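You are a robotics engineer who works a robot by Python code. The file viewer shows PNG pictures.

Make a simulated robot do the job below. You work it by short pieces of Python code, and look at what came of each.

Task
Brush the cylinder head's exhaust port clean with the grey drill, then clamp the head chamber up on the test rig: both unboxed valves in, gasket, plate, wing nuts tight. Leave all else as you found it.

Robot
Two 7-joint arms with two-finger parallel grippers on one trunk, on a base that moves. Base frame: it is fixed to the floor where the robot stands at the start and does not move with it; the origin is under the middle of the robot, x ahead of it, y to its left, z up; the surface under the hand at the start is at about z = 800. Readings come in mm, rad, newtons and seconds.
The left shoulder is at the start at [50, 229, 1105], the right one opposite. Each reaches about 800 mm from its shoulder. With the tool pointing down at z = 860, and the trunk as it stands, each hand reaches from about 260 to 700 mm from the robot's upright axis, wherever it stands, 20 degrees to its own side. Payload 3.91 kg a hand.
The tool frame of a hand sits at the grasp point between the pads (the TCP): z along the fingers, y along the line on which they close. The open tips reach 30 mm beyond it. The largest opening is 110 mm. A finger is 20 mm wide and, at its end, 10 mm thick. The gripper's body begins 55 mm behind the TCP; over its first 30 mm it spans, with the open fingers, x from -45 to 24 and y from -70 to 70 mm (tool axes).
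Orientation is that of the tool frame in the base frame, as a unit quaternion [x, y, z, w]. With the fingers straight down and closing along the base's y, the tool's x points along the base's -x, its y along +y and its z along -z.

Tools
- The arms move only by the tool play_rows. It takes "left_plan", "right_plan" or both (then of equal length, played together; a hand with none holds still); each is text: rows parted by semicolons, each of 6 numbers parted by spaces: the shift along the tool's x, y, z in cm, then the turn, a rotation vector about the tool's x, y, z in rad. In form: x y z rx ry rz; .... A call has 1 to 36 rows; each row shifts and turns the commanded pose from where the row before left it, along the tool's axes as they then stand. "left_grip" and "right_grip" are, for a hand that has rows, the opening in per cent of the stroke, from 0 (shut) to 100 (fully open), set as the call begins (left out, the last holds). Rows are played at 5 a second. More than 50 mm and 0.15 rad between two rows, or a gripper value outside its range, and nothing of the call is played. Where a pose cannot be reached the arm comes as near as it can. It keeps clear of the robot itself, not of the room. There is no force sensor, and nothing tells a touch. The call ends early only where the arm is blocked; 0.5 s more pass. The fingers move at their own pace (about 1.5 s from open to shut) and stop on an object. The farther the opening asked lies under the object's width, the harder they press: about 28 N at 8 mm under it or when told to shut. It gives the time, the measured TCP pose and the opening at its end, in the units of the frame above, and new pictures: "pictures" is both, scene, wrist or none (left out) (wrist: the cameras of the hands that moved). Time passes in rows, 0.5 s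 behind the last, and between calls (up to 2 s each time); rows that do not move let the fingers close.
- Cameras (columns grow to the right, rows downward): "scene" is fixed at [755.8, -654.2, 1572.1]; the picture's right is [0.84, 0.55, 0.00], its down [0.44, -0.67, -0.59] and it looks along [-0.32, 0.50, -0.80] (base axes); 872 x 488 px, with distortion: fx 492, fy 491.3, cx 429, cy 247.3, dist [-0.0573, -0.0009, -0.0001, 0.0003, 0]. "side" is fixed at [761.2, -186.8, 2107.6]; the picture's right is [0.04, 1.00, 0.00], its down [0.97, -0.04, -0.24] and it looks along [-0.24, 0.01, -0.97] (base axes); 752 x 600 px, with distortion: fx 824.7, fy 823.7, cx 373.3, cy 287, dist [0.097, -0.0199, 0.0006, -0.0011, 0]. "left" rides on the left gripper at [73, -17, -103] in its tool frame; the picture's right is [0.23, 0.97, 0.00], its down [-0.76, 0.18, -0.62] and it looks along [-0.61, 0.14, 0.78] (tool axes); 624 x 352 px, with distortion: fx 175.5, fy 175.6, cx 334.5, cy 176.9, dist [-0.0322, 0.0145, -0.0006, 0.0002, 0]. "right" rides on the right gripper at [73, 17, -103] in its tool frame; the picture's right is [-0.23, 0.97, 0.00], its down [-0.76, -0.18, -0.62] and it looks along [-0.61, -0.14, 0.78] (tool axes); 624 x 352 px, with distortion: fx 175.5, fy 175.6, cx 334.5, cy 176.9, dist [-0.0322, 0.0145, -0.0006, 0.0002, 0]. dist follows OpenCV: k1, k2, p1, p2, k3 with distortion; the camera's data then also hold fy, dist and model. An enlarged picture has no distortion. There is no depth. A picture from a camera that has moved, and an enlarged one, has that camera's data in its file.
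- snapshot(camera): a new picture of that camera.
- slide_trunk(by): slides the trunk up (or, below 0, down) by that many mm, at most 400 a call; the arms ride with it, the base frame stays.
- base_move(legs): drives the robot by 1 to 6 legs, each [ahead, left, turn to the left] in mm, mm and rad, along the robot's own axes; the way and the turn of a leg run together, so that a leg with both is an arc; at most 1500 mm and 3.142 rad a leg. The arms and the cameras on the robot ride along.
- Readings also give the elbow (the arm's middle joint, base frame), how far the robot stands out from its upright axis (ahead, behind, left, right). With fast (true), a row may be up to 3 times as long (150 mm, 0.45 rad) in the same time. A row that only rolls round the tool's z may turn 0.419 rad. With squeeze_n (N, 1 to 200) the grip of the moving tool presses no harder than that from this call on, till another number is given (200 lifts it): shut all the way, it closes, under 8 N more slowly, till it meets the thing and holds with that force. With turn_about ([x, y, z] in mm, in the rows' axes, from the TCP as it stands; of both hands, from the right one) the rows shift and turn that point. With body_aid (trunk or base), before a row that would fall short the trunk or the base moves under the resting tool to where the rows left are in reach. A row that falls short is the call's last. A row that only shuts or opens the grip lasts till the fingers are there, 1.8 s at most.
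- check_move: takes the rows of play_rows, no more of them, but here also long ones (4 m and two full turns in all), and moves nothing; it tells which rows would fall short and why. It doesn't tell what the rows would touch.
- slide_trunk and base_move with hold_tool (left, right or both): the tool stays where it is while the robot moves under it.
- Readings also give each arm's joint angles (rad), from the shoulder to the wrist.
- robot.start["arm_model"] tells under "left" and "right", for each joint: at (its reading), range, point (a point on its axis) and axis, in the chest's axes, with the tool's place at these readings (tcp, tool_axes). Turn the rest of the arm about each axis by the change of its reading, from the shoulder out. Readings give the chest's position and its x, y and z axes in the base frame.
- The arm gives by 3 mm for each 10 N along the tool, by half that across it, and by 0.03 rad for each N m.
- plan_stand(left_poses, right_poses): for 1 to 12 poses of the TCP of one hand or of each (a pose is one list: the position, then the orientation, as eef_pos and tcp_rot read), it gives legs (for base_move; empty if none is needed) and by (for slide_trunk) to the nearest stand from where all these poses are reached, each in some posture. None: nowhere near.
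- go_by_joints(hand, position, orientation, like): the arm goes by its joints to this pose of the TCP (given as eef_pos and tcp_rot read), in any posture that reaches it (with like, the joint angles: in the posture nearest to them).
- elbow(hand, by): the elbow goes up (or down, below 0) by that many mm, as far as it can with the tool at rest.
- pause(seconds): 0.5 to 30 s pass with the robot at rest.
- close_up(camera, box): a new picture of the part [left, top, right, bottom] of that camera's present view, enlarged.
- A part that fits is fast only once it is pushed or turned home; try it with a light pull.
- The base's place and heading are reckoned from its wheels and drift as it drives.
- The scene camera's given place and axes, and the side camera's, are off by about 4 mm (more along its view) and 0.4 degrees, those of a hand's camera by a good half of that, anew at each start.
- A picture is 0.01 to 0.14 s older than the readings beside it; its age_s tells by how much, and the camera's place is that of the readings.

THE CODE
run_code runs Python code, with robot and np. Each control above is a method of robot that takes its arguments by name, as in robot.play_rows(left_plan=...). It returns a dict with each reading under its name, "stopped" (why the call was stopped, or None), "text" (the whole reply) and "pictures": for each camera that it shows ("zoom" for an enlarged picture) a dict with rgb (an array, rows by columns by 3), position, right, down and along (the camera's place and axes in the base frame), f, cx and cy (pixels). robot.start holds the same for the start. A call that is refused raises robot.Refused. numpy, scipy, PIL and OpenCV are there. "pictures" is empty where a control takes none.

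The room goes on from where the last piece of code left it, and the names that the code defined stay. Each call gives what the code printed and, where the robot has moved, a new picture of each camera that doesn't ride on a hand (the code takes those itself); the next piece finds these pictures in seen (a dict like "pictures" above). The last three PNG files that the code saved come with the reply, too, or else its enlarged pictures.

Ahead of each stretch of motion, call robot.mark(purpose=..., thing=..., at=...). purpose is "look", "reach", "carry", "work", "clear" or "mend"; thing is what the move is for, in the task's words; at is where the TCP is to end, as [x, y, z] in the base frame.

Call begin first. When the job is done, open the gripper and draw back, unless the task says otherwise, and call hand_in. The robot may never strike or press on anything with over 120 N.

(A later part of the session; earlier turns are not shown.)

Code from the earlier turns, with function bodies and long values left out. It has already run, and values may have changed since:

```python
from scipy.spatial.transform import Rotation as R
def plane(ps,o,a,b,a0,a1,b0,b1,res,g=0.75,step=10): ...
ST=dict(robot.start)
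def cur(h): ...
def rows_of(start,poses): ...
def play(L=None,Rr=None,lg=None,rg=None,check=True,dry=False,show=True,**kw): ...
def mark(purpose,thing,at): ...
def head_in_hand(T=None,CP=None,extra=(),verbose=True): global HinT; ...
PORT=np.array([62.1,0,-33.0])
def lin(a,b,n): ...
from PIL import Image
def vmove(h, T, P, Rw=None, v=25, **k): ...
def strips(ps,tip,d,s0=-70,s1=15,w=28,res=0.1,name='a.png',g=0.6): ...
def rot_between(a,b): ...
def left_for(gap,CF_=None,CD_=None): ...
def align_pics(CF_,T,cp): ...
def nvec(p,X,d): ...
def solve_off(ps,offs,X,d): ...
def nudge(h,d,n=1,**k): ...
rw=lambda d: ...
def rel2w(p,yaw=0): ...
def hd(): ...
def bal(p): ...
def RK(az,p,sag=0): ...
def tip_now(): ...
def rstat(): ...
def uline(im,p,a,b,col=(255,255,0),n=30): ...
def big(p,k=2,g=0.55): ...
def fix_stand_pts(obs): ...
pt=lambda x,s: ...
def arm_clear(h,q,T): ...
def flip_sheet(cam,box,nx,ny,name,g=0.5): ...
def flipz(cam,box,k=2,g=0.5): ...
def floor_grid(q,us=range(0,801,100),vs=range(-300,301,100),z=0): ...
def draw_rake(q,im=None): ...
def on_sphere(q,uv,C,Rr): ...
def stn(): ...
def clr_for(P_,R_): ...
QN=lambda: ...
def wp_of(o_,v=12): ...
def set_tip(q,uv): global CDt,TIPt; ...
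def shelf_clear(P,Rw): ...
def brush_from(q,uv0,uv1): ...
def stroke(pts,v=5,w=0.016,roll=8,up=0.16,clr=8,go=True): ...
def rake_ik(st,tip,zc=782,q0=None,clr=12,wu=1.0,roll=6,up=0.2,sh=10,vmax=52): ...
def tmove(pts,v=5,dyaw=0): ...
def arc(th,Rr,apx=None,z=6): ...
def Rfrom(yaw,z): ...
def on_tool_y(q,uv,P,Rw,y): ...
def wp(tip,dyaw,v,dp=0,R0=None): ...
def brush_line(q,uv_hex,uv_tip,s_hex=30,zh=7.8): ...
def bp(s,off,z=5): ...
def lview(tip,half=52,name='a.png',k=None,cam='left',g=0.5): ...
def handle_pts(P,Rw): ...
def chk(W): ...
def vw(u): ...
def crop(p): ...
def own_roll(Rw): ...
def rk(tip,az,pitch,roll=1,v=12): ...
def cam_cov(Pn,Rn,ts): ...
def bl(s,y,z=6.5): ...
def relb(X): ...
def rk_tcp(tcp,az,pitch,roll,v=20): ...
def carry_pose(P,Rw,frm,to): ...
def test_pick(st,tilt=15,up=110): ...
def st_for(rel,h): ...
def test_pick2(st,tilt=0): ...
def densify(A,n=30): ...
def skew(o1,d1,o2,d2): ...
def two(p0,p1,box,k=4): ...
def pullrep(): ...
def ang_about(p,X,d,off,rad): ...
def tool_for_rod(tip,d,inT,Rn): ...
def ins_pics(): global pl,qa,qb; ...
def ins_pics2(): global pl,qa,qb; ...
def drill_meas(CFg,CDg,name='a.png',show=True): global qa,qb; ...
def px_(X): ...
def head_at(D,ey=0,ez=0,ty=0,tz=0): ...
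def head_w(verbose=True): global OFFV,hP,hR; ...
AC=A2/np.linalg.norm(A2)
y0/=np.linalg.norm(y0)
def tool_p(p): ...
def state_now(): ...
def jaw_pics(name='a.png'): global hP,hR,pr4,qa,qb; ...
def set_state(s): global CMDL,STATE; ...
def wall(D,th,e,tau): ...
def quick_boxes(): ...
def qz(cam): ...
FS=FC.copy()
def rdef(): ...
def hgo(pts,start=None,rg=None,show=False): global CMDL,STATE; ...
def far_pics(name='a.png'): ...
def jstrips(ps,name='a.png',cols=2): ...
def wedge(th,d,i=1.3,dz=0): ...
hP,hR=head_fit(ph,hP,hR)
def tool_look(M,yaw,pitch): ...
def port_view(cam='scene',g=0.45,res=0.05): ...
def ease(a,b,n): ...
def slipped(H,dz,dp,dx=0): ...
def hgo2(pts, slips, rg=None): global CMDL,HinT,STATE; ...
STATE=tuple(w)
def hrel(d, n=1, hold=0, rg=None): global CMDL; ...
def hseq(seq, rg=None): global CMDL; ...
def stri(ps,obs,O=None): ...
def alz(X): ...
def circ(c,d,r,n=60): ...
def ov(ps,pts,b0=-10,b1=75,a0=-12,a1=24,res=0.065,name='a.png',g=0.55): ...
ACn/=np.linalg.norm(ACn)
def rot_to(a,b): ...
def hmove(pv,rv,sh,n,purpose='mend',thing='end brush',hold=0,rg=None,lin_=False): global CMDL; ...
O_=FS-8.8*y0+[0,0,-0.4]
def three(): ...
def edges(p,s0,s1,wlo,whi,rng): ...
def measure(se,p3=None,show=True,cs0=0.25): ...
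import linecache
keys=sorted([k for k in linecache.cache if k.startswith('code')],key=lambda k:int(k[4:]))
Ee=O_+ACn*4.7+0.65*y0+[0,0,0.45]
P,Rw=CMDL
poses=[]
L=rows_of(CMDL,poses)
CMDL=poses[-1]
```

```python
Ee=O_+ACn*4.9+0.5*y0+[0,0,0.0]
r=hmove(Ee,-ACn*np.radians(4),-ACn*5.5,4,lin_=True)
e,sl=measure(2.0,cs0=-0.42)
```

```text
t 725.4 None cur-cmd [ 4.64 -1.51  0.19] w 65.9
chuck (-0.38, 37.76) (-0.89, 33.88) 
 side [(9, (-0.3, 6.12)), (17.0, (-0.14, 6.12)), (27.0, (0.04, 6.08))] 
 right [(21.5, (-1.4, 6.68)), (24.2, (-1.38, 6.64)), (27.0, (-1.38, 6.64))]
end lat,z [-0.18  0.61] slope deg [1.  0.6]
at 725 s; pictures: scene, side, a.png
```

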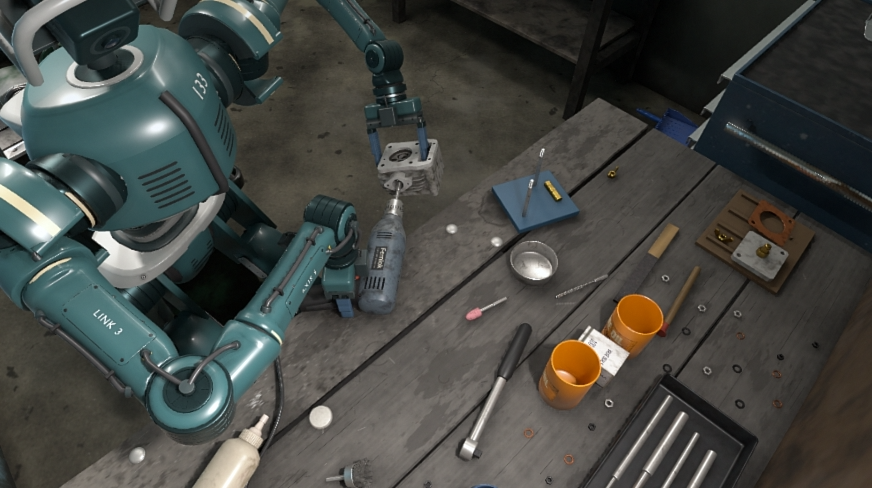

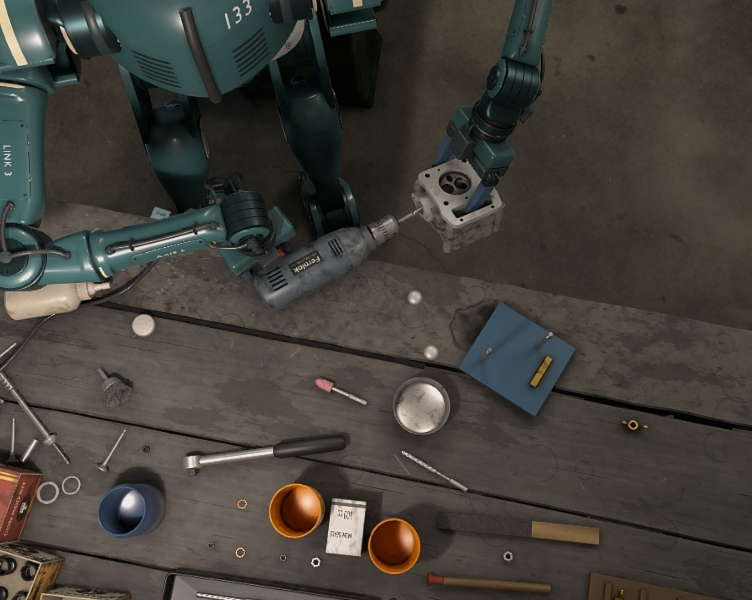

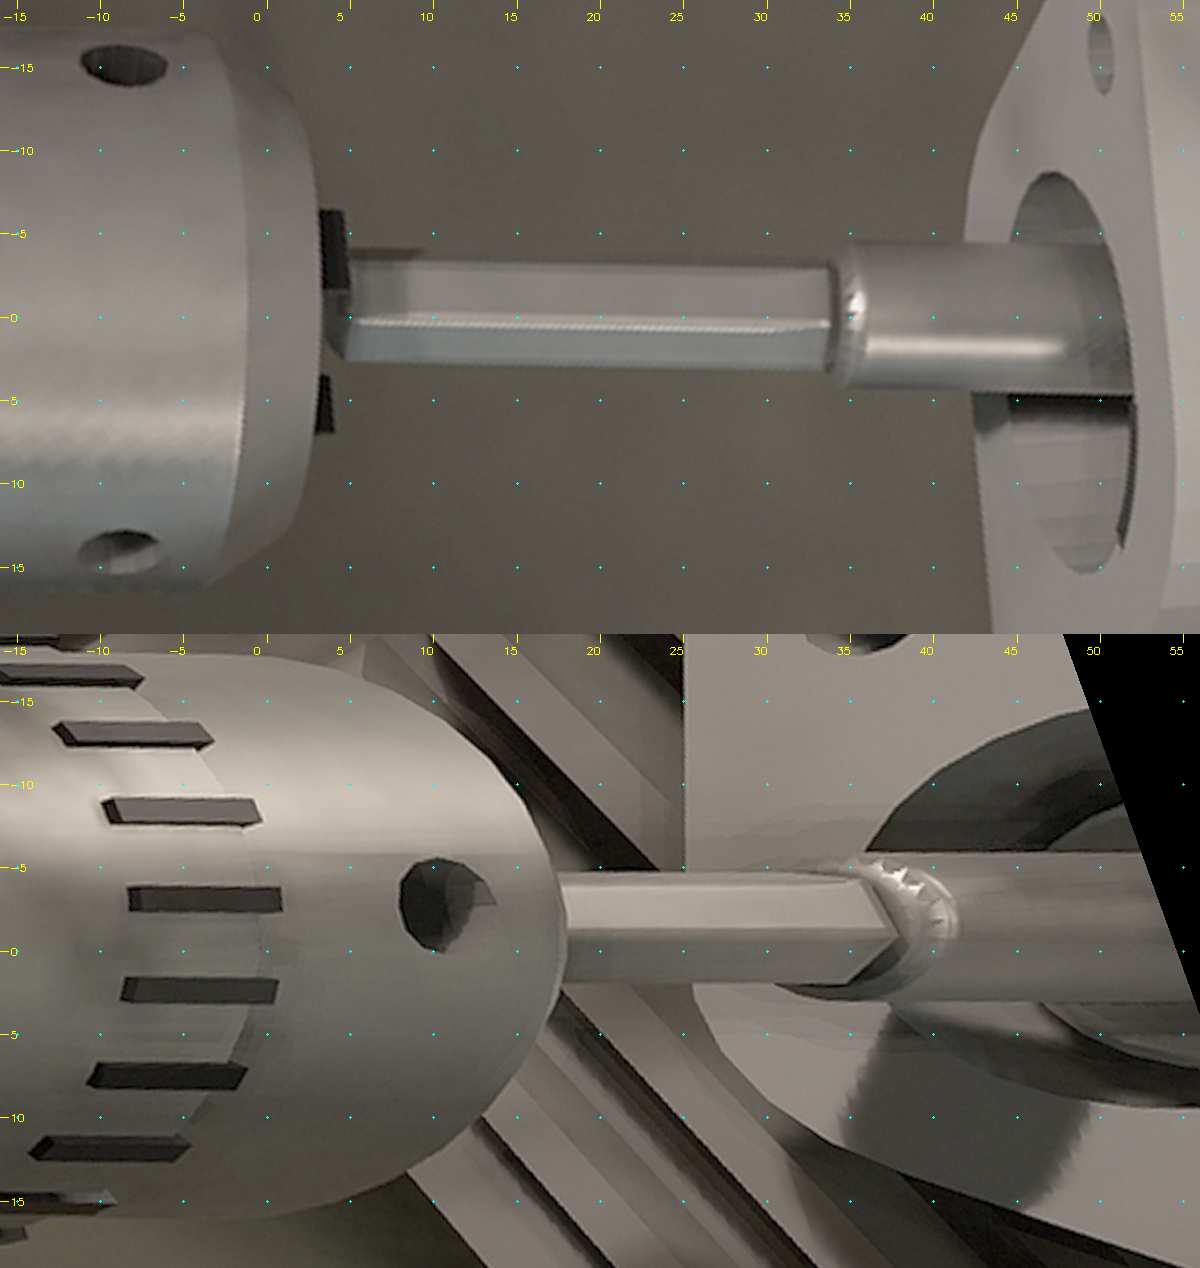

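```python
mark('mend','end brush',cur('left')[0])
r=hmove(Ee,np.zeros(3),ACn*1.2+0.8*y0,1,hold=1,rg=59)
pa=three()
r=play(None,[np.zeros(6)]*3,rg=65,check=False,show=False)
pb=three()
ims=[[plane([p],O_,nvec(p,O_,ACn),ACn,-19,19,-16,56,0.11,g=0.6,step=5) for p in (q[0],q[2])] for q in(pa,pb)]
Image.fromarray(np.vstack([np.hstack(i) for i in ims])).save('a.png')
print(alz(FS+cur('left')[0]-CMDL[0]))
```

```text
t 725.9 None cur-cmd [0.54 0.63 0.4 ] w 61.3
[1.98 0.18 1.3 ]
at 728 s; pictures: scene, side, a.png
```

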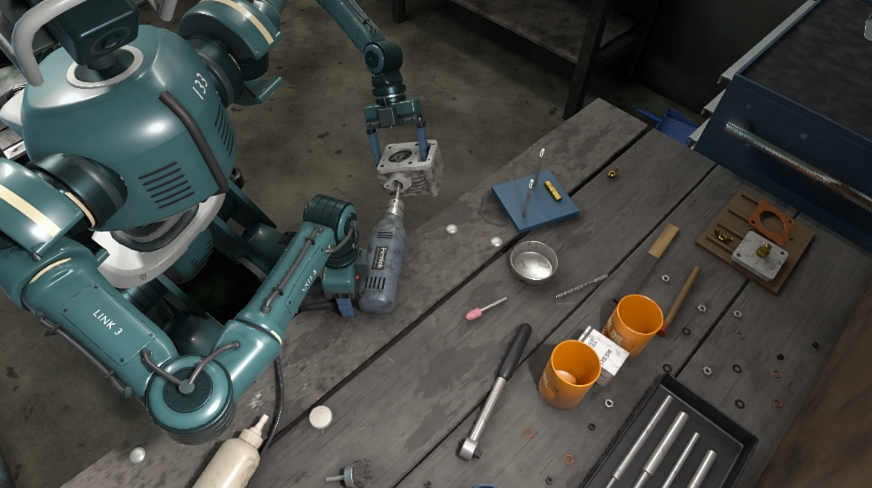

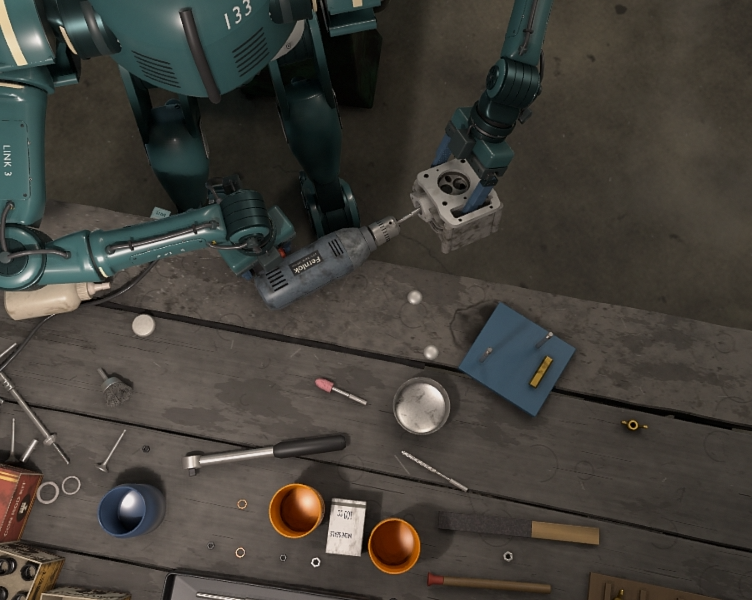

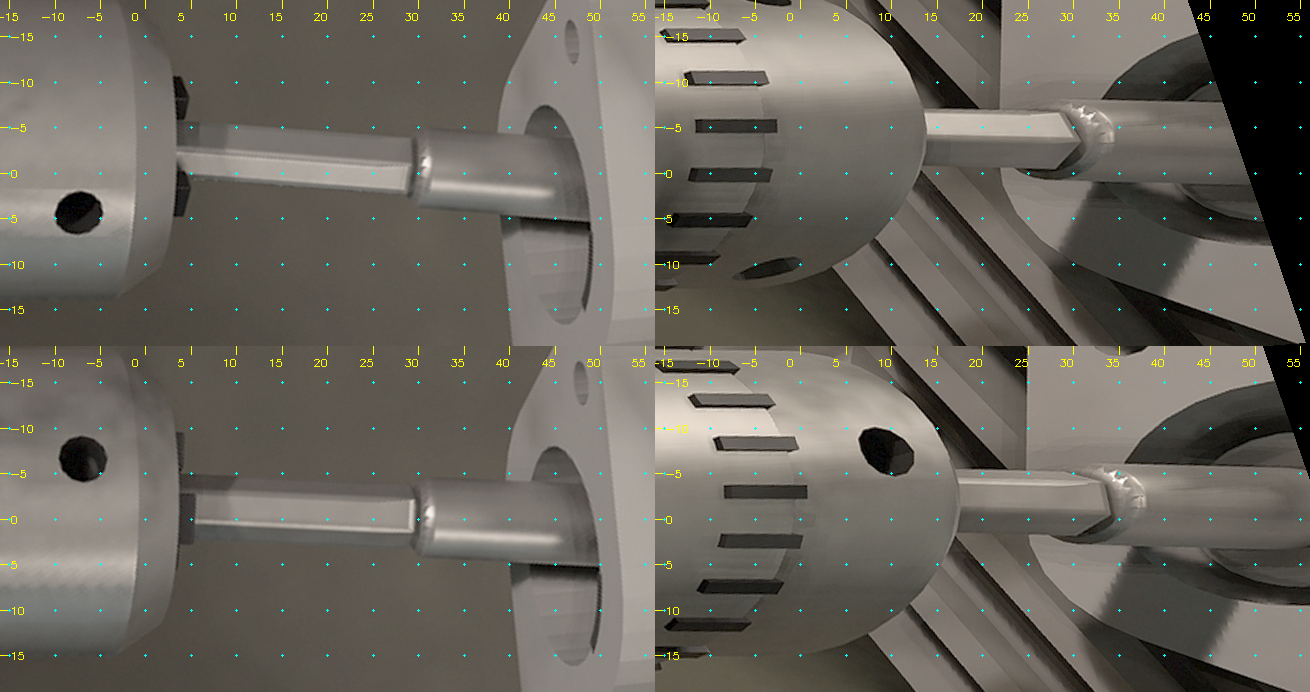

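```python
HinT,z=head_in_hand()
head_w()
FC=FS+2.2*AC-6.2*y0+[0,0,-0.3]
print(state_now().round(1),HinT[0],np.degrees(R.from_matrix(HinT[1]).as_rotvec()),'roll',np.degrees(np.arcsin(hR[2,1])))
print('mouth',alz(hP+hR@PORT),'stop',alz(hP+hR@(PORT-[49,0,0])))
ps=far_pics('a.png')
```

```text
in-hand change [ 0.06 -0.    0.25] [-0.05  0.29  0.06] 7
head [280.37 -41.44 857.09] [-66.9  -16.91   0.86] vs reading [-0.08 -0.48 -1.24] [-0.12 -0.11 -0.1 ]
[33.9 -3.9 -0.3 -2.6  7.5] [-5.52  0.    9.03] [  -0.02 -157.75   -0.1 ] roll 15.255557320430007
mouth [45.01 11.68  3.97] stop [93.52  9.41 -2.62]
at 728 s; pictures: a.png
```

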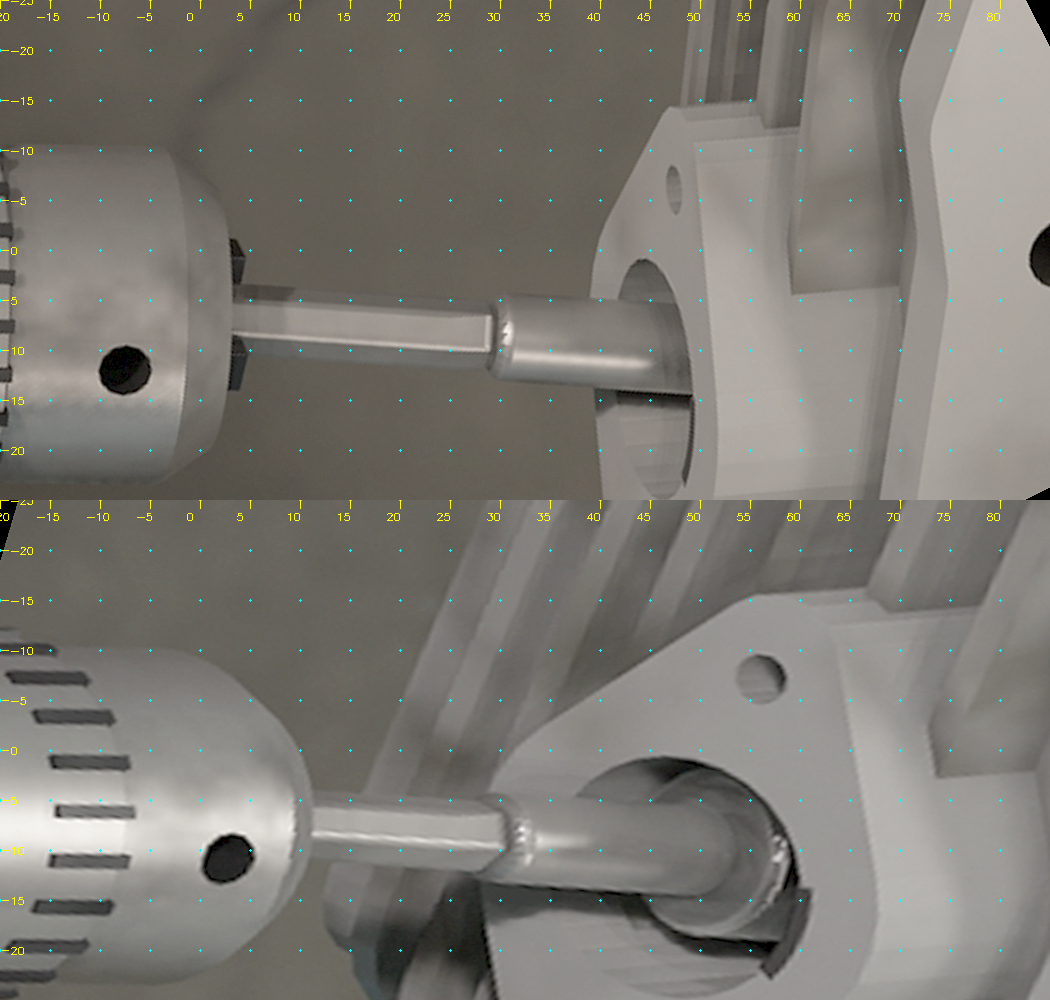

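```python
def hto(state,n,**k):
    # move the head from its measured pose (hP,hR) to a state, relative to the commanded pose
    global hP,hR,STATE
    P1,R1=head_at(*state);c=PORT-[state[0],0,0];pv=hP+hR@c
    r=hmove(pv,R.from_matrix(R1@hR.T).as_rotvec(),P1+R1@c-pv,n,**k);hP,hR=P1,R1;STATE=tuple(state);return r
r=hto((42,0,0.5,0,1),6,rg=59)
pa=three()
lag=(cur('left')[0]-CMDL[0])@AC
if lag<4:
    r=hto((52,0,0.5,0,1),4,rg=59)
pb=three()
r=play(None,[np.zeros(6)]*3,rg=65,check=False,show=False)
pc=three()
ims=[[plane([p],O_,nvec(p,O_,ACn),ACn,-19,19,-16,56,0.11,g=0.6,step=5) for p in (q[0],q[2])] for q in(pa,pb,pc)]
Image.fromarray(np.vstack([np.hstack(i) for i in ims])).save('a.png')
print(alz(FS+cur('left')[0]-CMDL[0]))
```

```text
t 729.9 None cur-cmd [-0.18  0.28  1.41] w 61.4
t 731.9 None cur-cmd [ 3.93 -1.93  0.63] w 61.5
[ 0.22 -0.41  0.23]
at 734 s; pictures: scene, side, a.png
```

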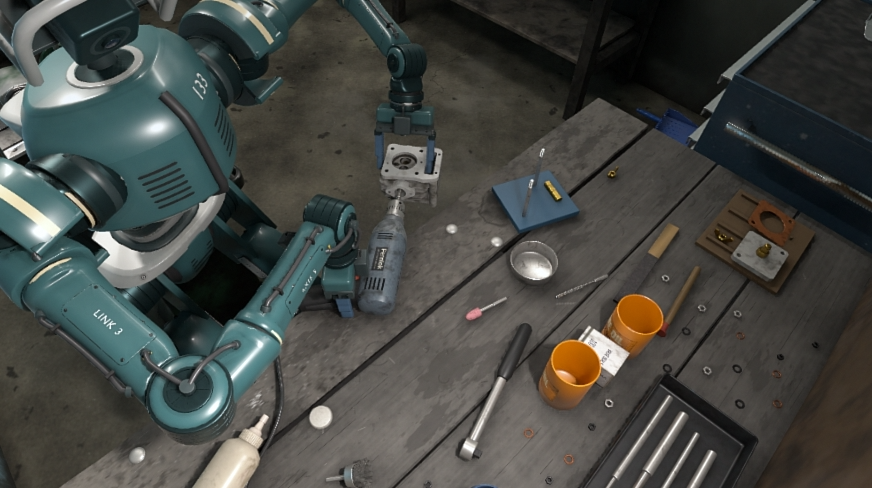

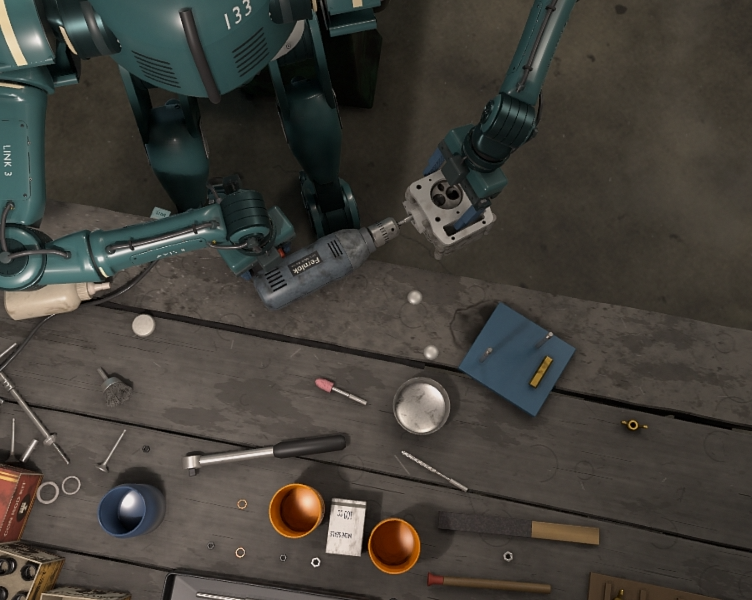

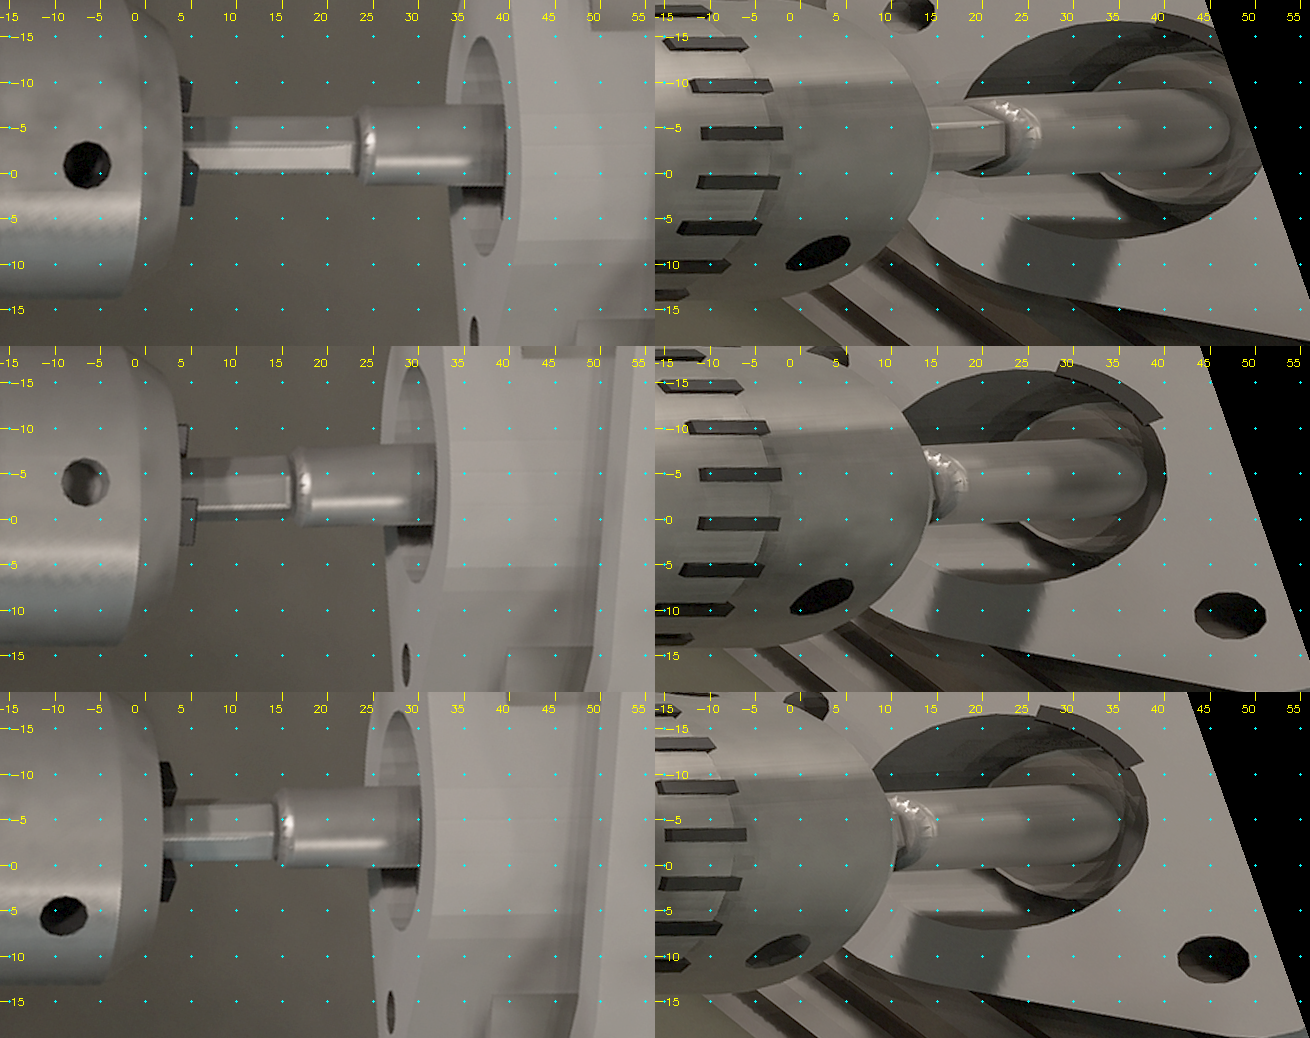

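```python
HinT,z=head_in_hand()
head_w()
FC=FS+3.5*AC-4.2*y0+[0,0,-0.3]
print(state_now().round(1),HinT[0],'mouth',alz(hP+hR@PORT))
r=hto((46.5,0,0,0,0),2,rg=0,purpose='work',thing='exhaust port',hold=1)
p3=three()
Image.fromarray(np.vstack([plane([p],FS,nvec(p,FS,AC),AC,-15,25,-16,56,0.07,g=0.6,step=5) for p in (p3[0],p3[1])])).save('a.png')
```

```text
in-hand change [ 0.03  0.02 -0.01] [0.06 0.11 0.01] 7
head [301.58 -54.59 862.45] [-64.13  -0.66   0.38] vs reading [ 0.32  2.35 -0.27] [-0.09 -0.19  0.07]
[52.3  0.4 -0.1  0.   0.4] [-5.49  0.02  9.02] mouth [27.65  3.63  0.18]
t 734.8 None cur-cmd [ 0.93 -0.38 -0.28] w 56.9
at 736 s; pictures: scene, side, a.png
```

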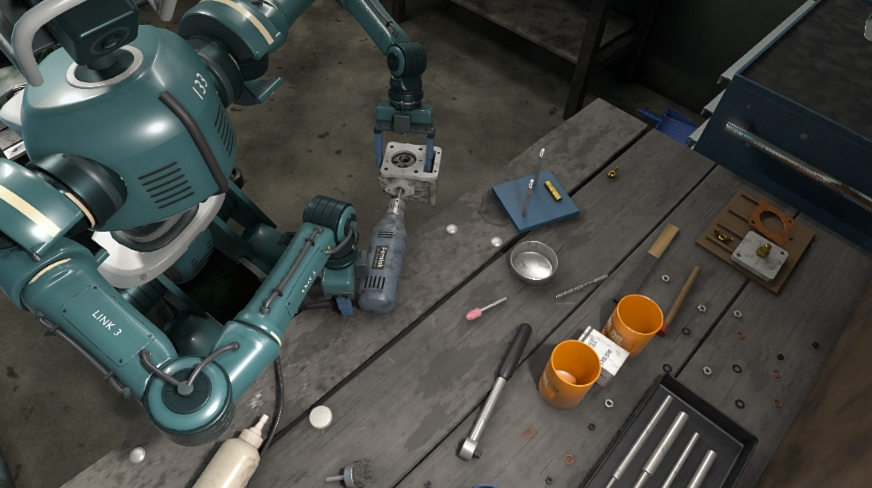

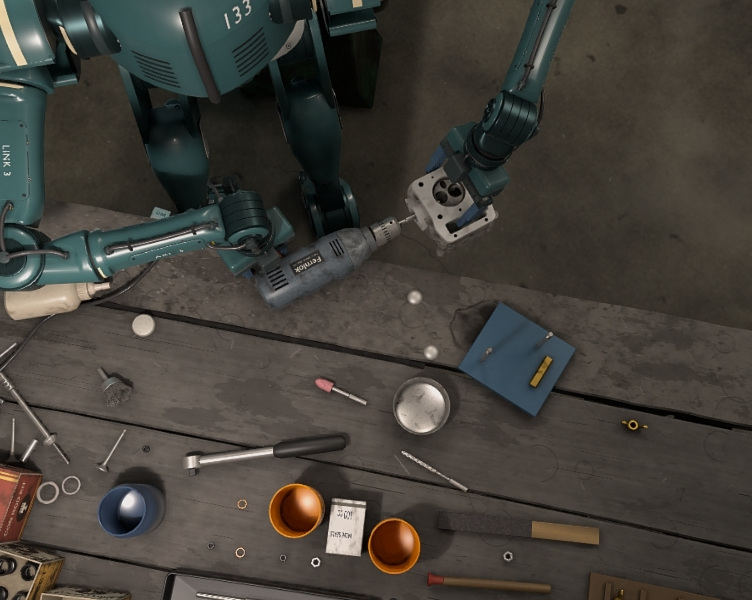

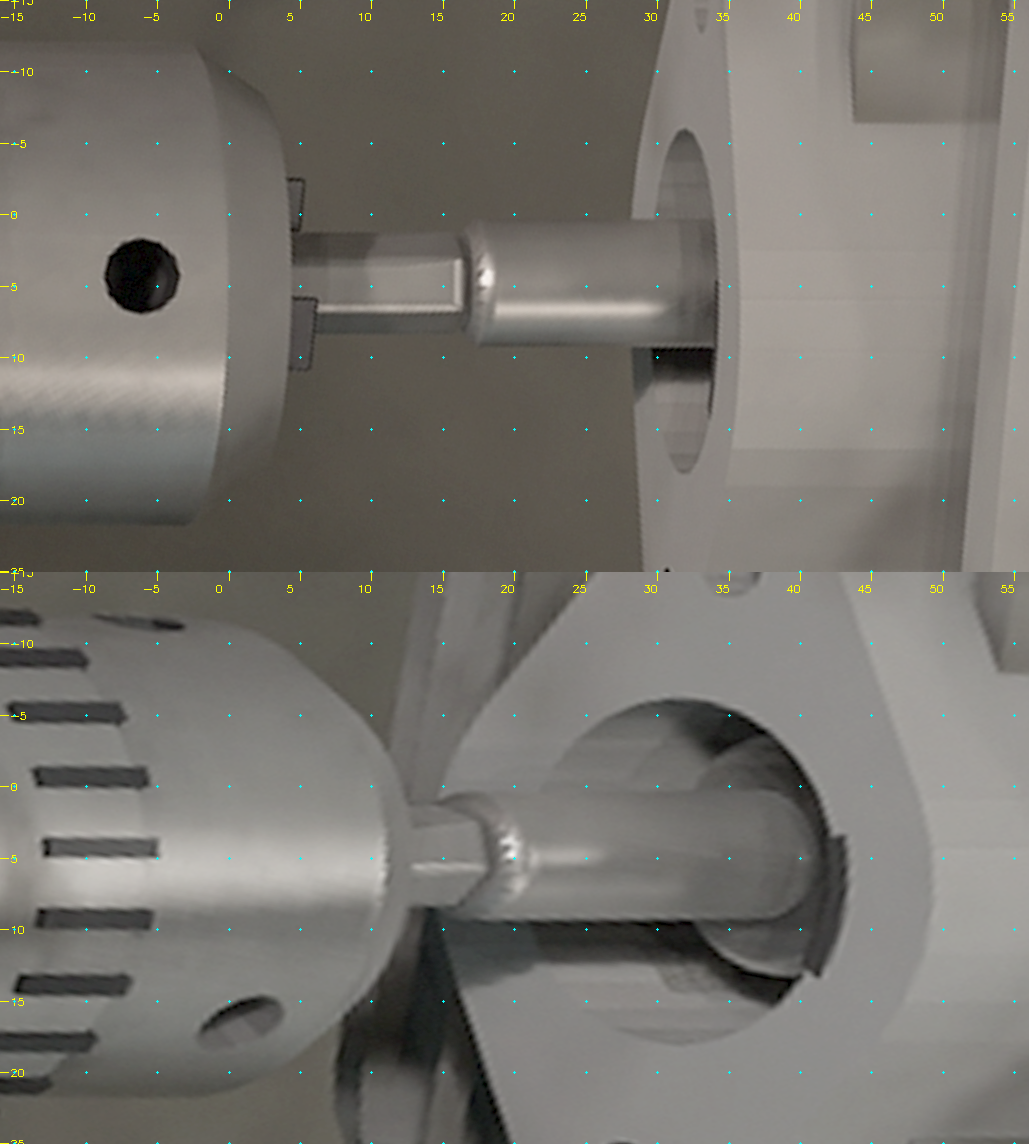

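```python
FC=FS+2.6*AC-4.8*y0+[0,0,-0.3]
set_state((47.1,-1.2,0,0,0.4))
def orb(a,b,n,D=47,e=7.3,tau=7): return [wall(D,a+(b-a)*k/n,e,tau) for k in range(1,n+1)]
pts=lin(STATE,wall(47,105,7.3,7),3)+orb(105,165,12)
r=hgo2(pts,[(0,0,0)]*len(pts))
p3=three()
HinT2,z=head_in_hand()
ims=[plane([p],O_,nvec(p,O_,ACn),ACn,-24,14,-16,56,0.09,g=0.6,step=5) for p in p3]
Image.fromarray(np.vstack(ims)).save('a.png');print(ST['left_gripper_width'])
```

```text
t 739.0 None state [43.6 -0.3 -5.9  2.   6.4] asked [47.  -1.9 -7.1  1.8  6.8] w 56.9 right: along -0.2 y 0.6 z 0.2 yaw -8.2 pitch -0.3 mrad
in-hand change [-0.   -0.02  0.08] [-0.09  0.01  0.01] 7
92.1
at 740 s; pictures: scene, side, a.png
```

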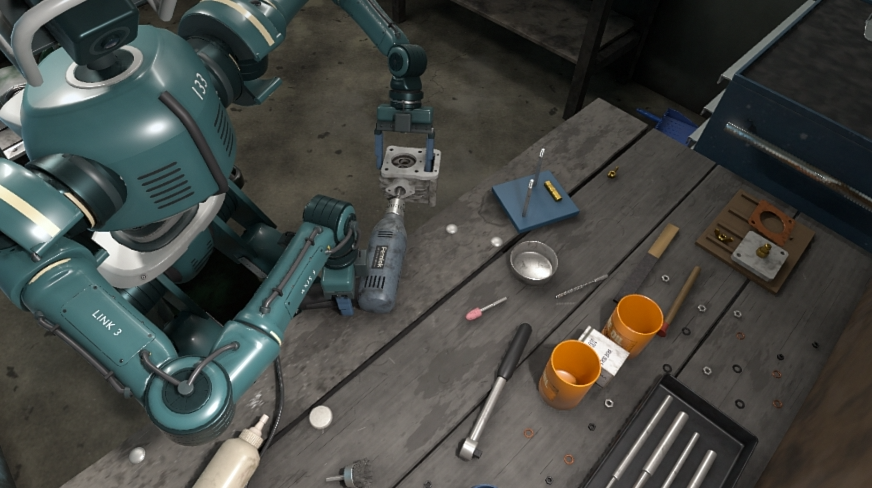

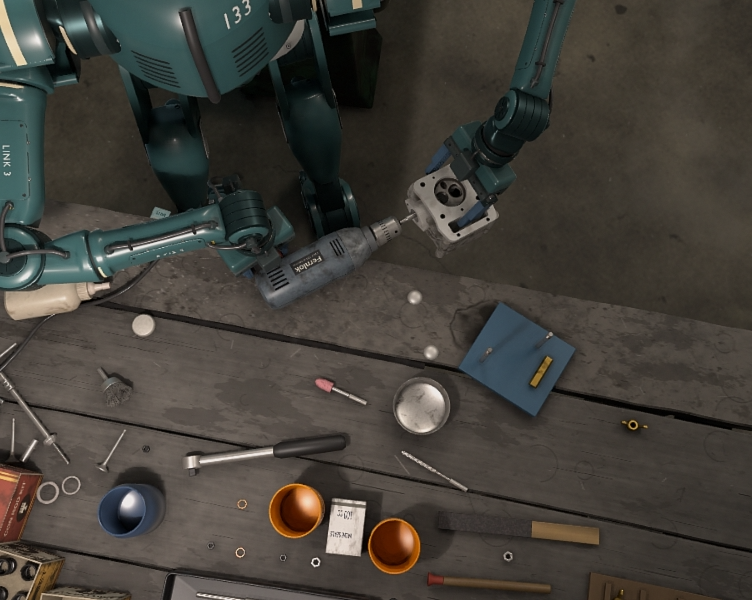

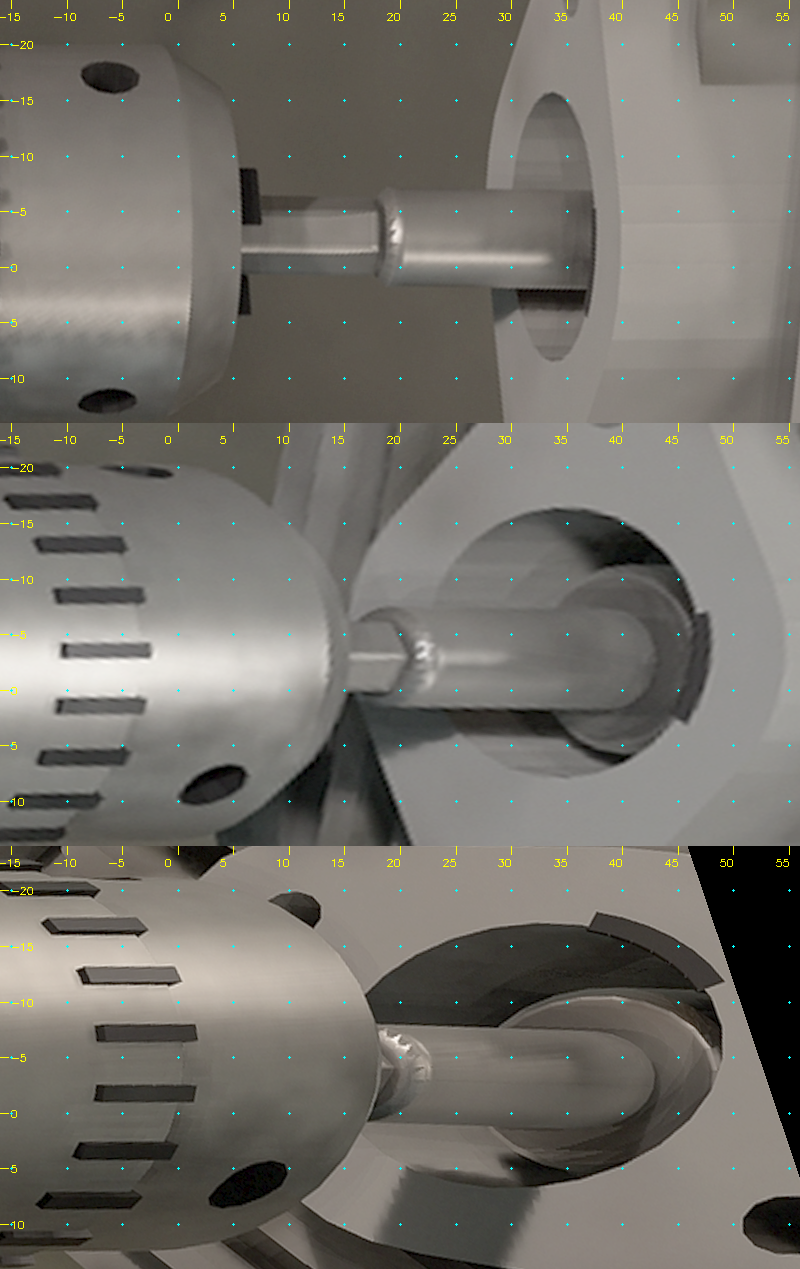

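```python
HinT=HinT2
dd=np.array([0,0,-1.7,0,0])
def orb(a,b,n,D=47,e=8.2,tau=8): return [tuple(np.array(wall(D,a+(b-a)*k/n,e,tau))+dd) for k in range(1,n+1)]
pts=orb(165,115,3)+orb(115,195,20)
r=hgo2(pts,[(0,0,0)]*len(pts))
p3=three()
HinT2,z=head_in_hand()
ims=[plane([p],O_,nvec(p,O_,ACn),ACn,-24,14,-16,56,0.09,g=0.6,step=5) for p in p3]
Image.fromarray(np.vstack(ims)).save('a.png');print(ST['left_gripper_width'])
```

```text
t 745.5 None state [43.4  2.2 -7.7 -2.3  7.3] asked [47.   2.1 -9.6 -2.1  7.7] w 57.1 right: along 0.1 y 0.4 z 0.2 yaw -14.6 pitch 2.0 mrad
in-hand change [ 0.03  0.02 -0.03] [ 0.05 -0.17 -0.01] 7
92.1
at 747 s; pictures: scene, side, a.png
```

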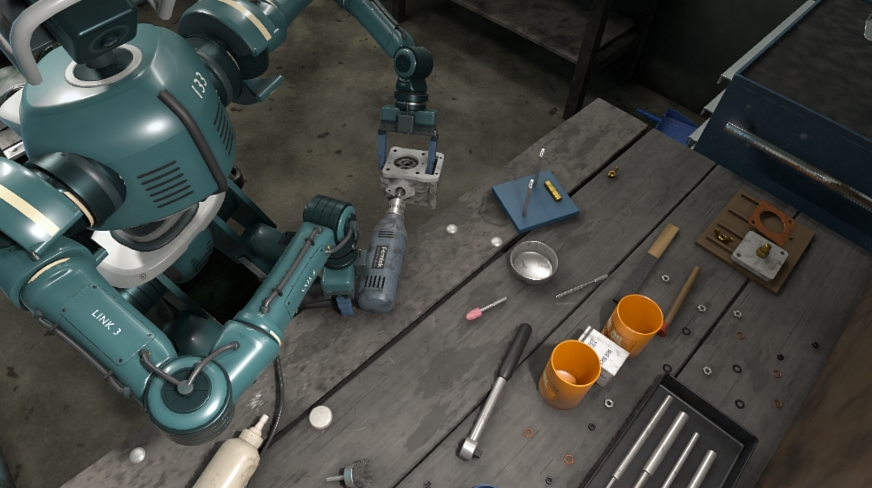

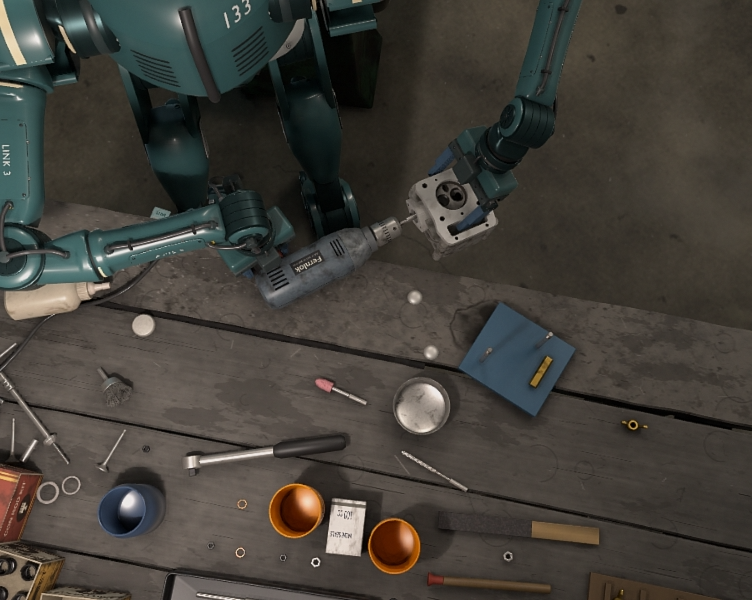

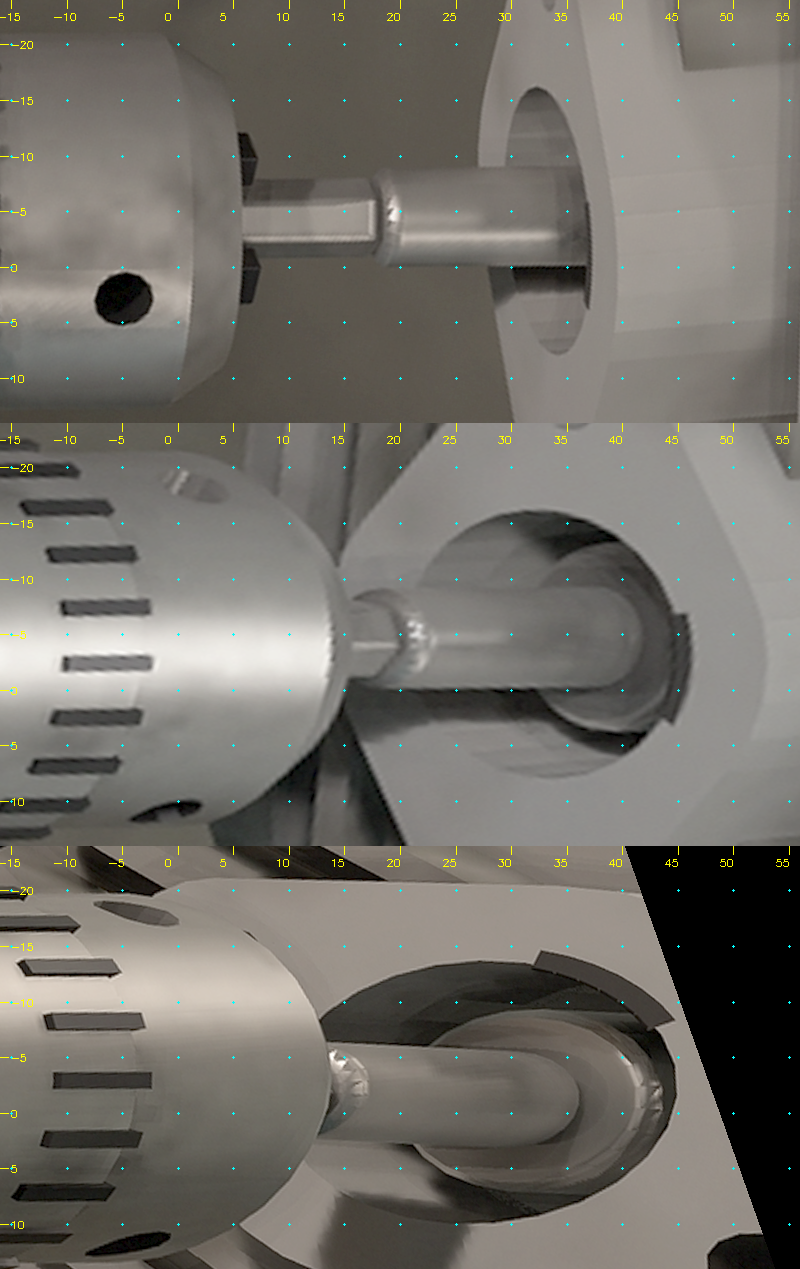

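```python
HinT=HinT2
pts=orb(195,305,28,e=8.6)
r=hgo2(pts,[(0,0,0)]*len(pts))
p3=three()
pts=lin(STATE,(44,0,-1.2,0,0),3)
r=hgo2(pts,[(0,0,0)]*len(pts))
p4=three()
HinT2,z=head_in_hand()
ims=[np.vstack([plane([p],O_,nvec(p,O_,ACn),ACn,-24,14,-12,56,0.11,g=0.6,step=5) for p in q]) for q in(p3,p4)]
Image.fromarray(np.hstack(ims)).save('a.png');print(ST['left_gripper_width'])
```

```text
t 752.9 None state [43.6  7.6  2.  -6.7 -5.1] asked [47.   7.   3.2 -6.6 -4.6] w 57.3 right: along 0.2 y 0.9 z 0.7 yaw -14.6 pitch 2.3 mrad
t 754.6 None state [43.9  0.2 -1.  -0.  -0.3] asked [44.   0.  -1.2  0.   0. ] w 57.3 right: along 0.5 y 0.9 z 0.6 yaw -10.7 pitch 2.3 mrad
in-hand change [ 0.06 -0.    0.06] [0.07 0.27 0.02] 7
92.1
at 756 s; pictures: scene, side, a.png
```

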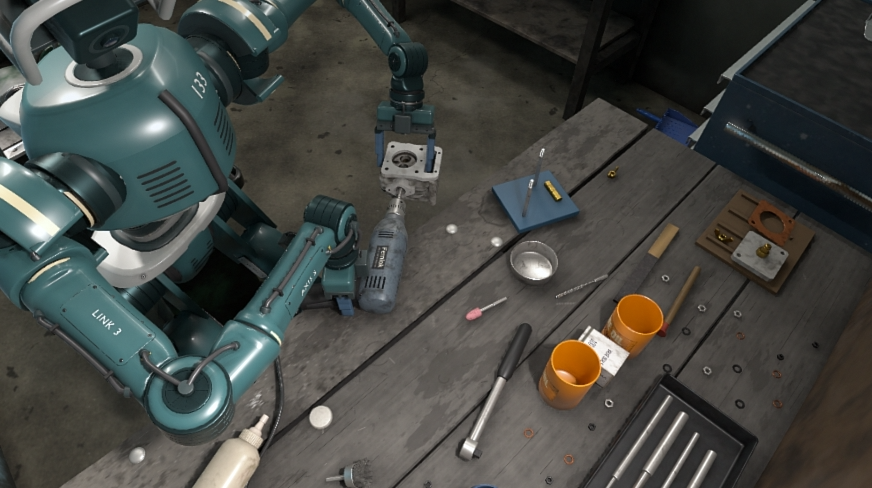

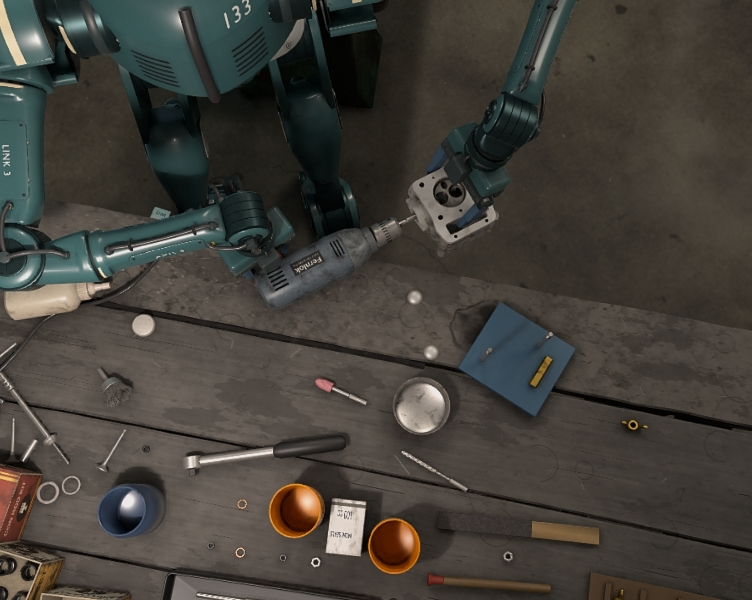

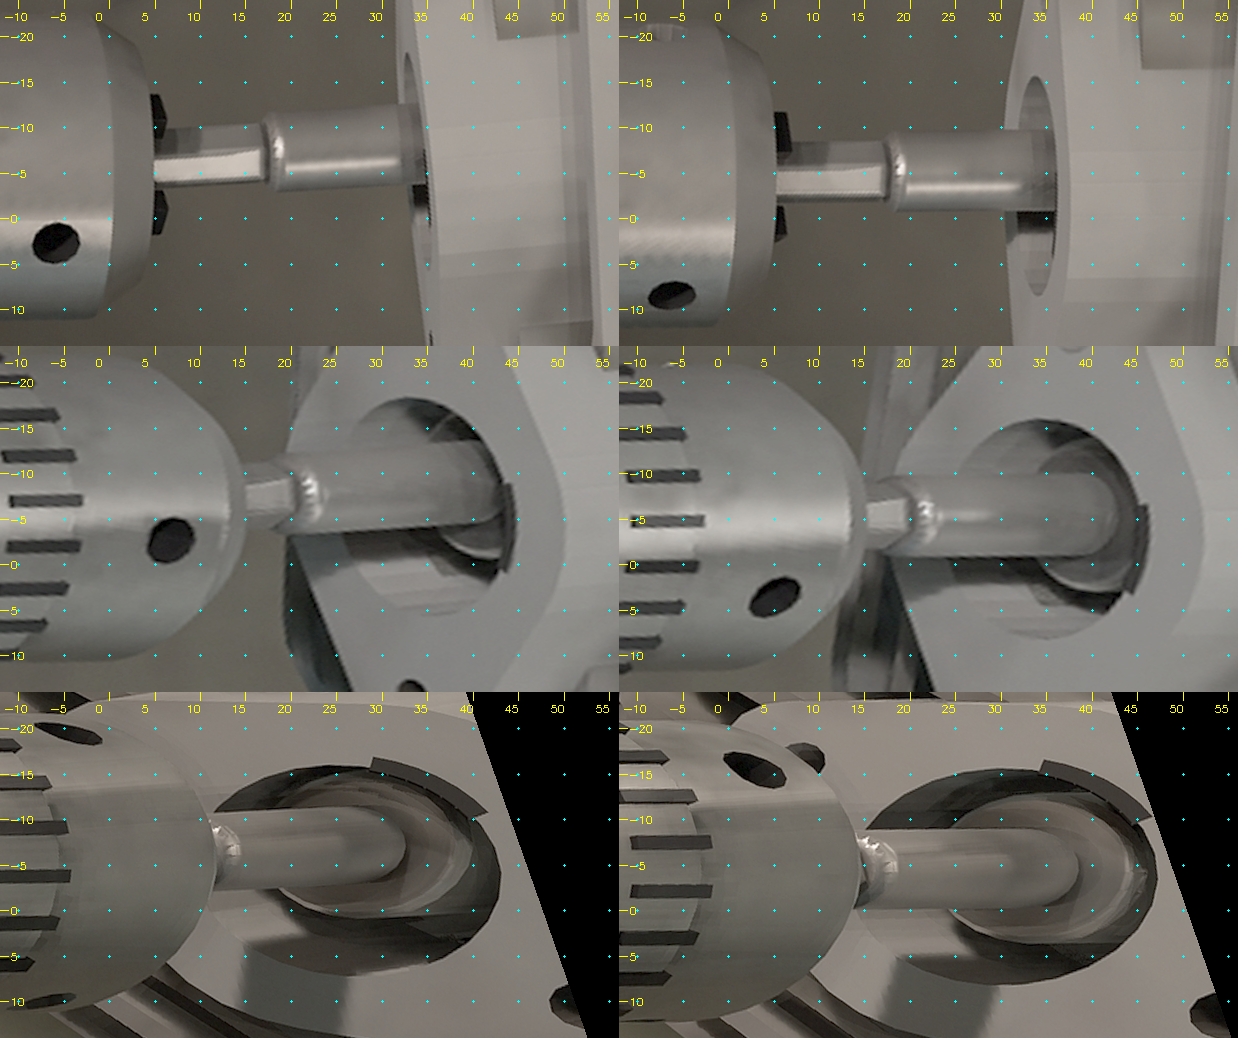

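```python
HinT=HinT2
FC=FS+3.2*AC-3.4*y0+[0,0,-0.3]
set_state((45.7,-1.7,0.9,0,0))
dd=np.zeros(5)
a_=(26,0,0,0,0);w1=wall(24,112,9.0,14)
pts=lin(STATE,a_,3)+lin(a_,w1,3)+orb(112,135,9,D=24,e=9.0,tau=14)
r=hgo2(pts,[(0,0,0)]*len(pts))
p3=three()
ims=[plane([p],O_,nvec(p,O_,ACn),ACn,-24,14,-12,80,0.1,g=0.6,step=5) for p in p3]
Image.fromarray(np.vstack(ims)).save('a.png');print(ST['left_gripper_width'])
```

```text
t 759.3 None state [21.2 -3.6 -8.   9.7  8.8] asked [24.  -6.4 -6.4  9.9  9.9] w 57.3 right: along 0.5 y 0.3 z 0.3 yaw -6.3 pitch 2.0 mrad
92.1
at 760 s; pictures: scene, side, a.png
```

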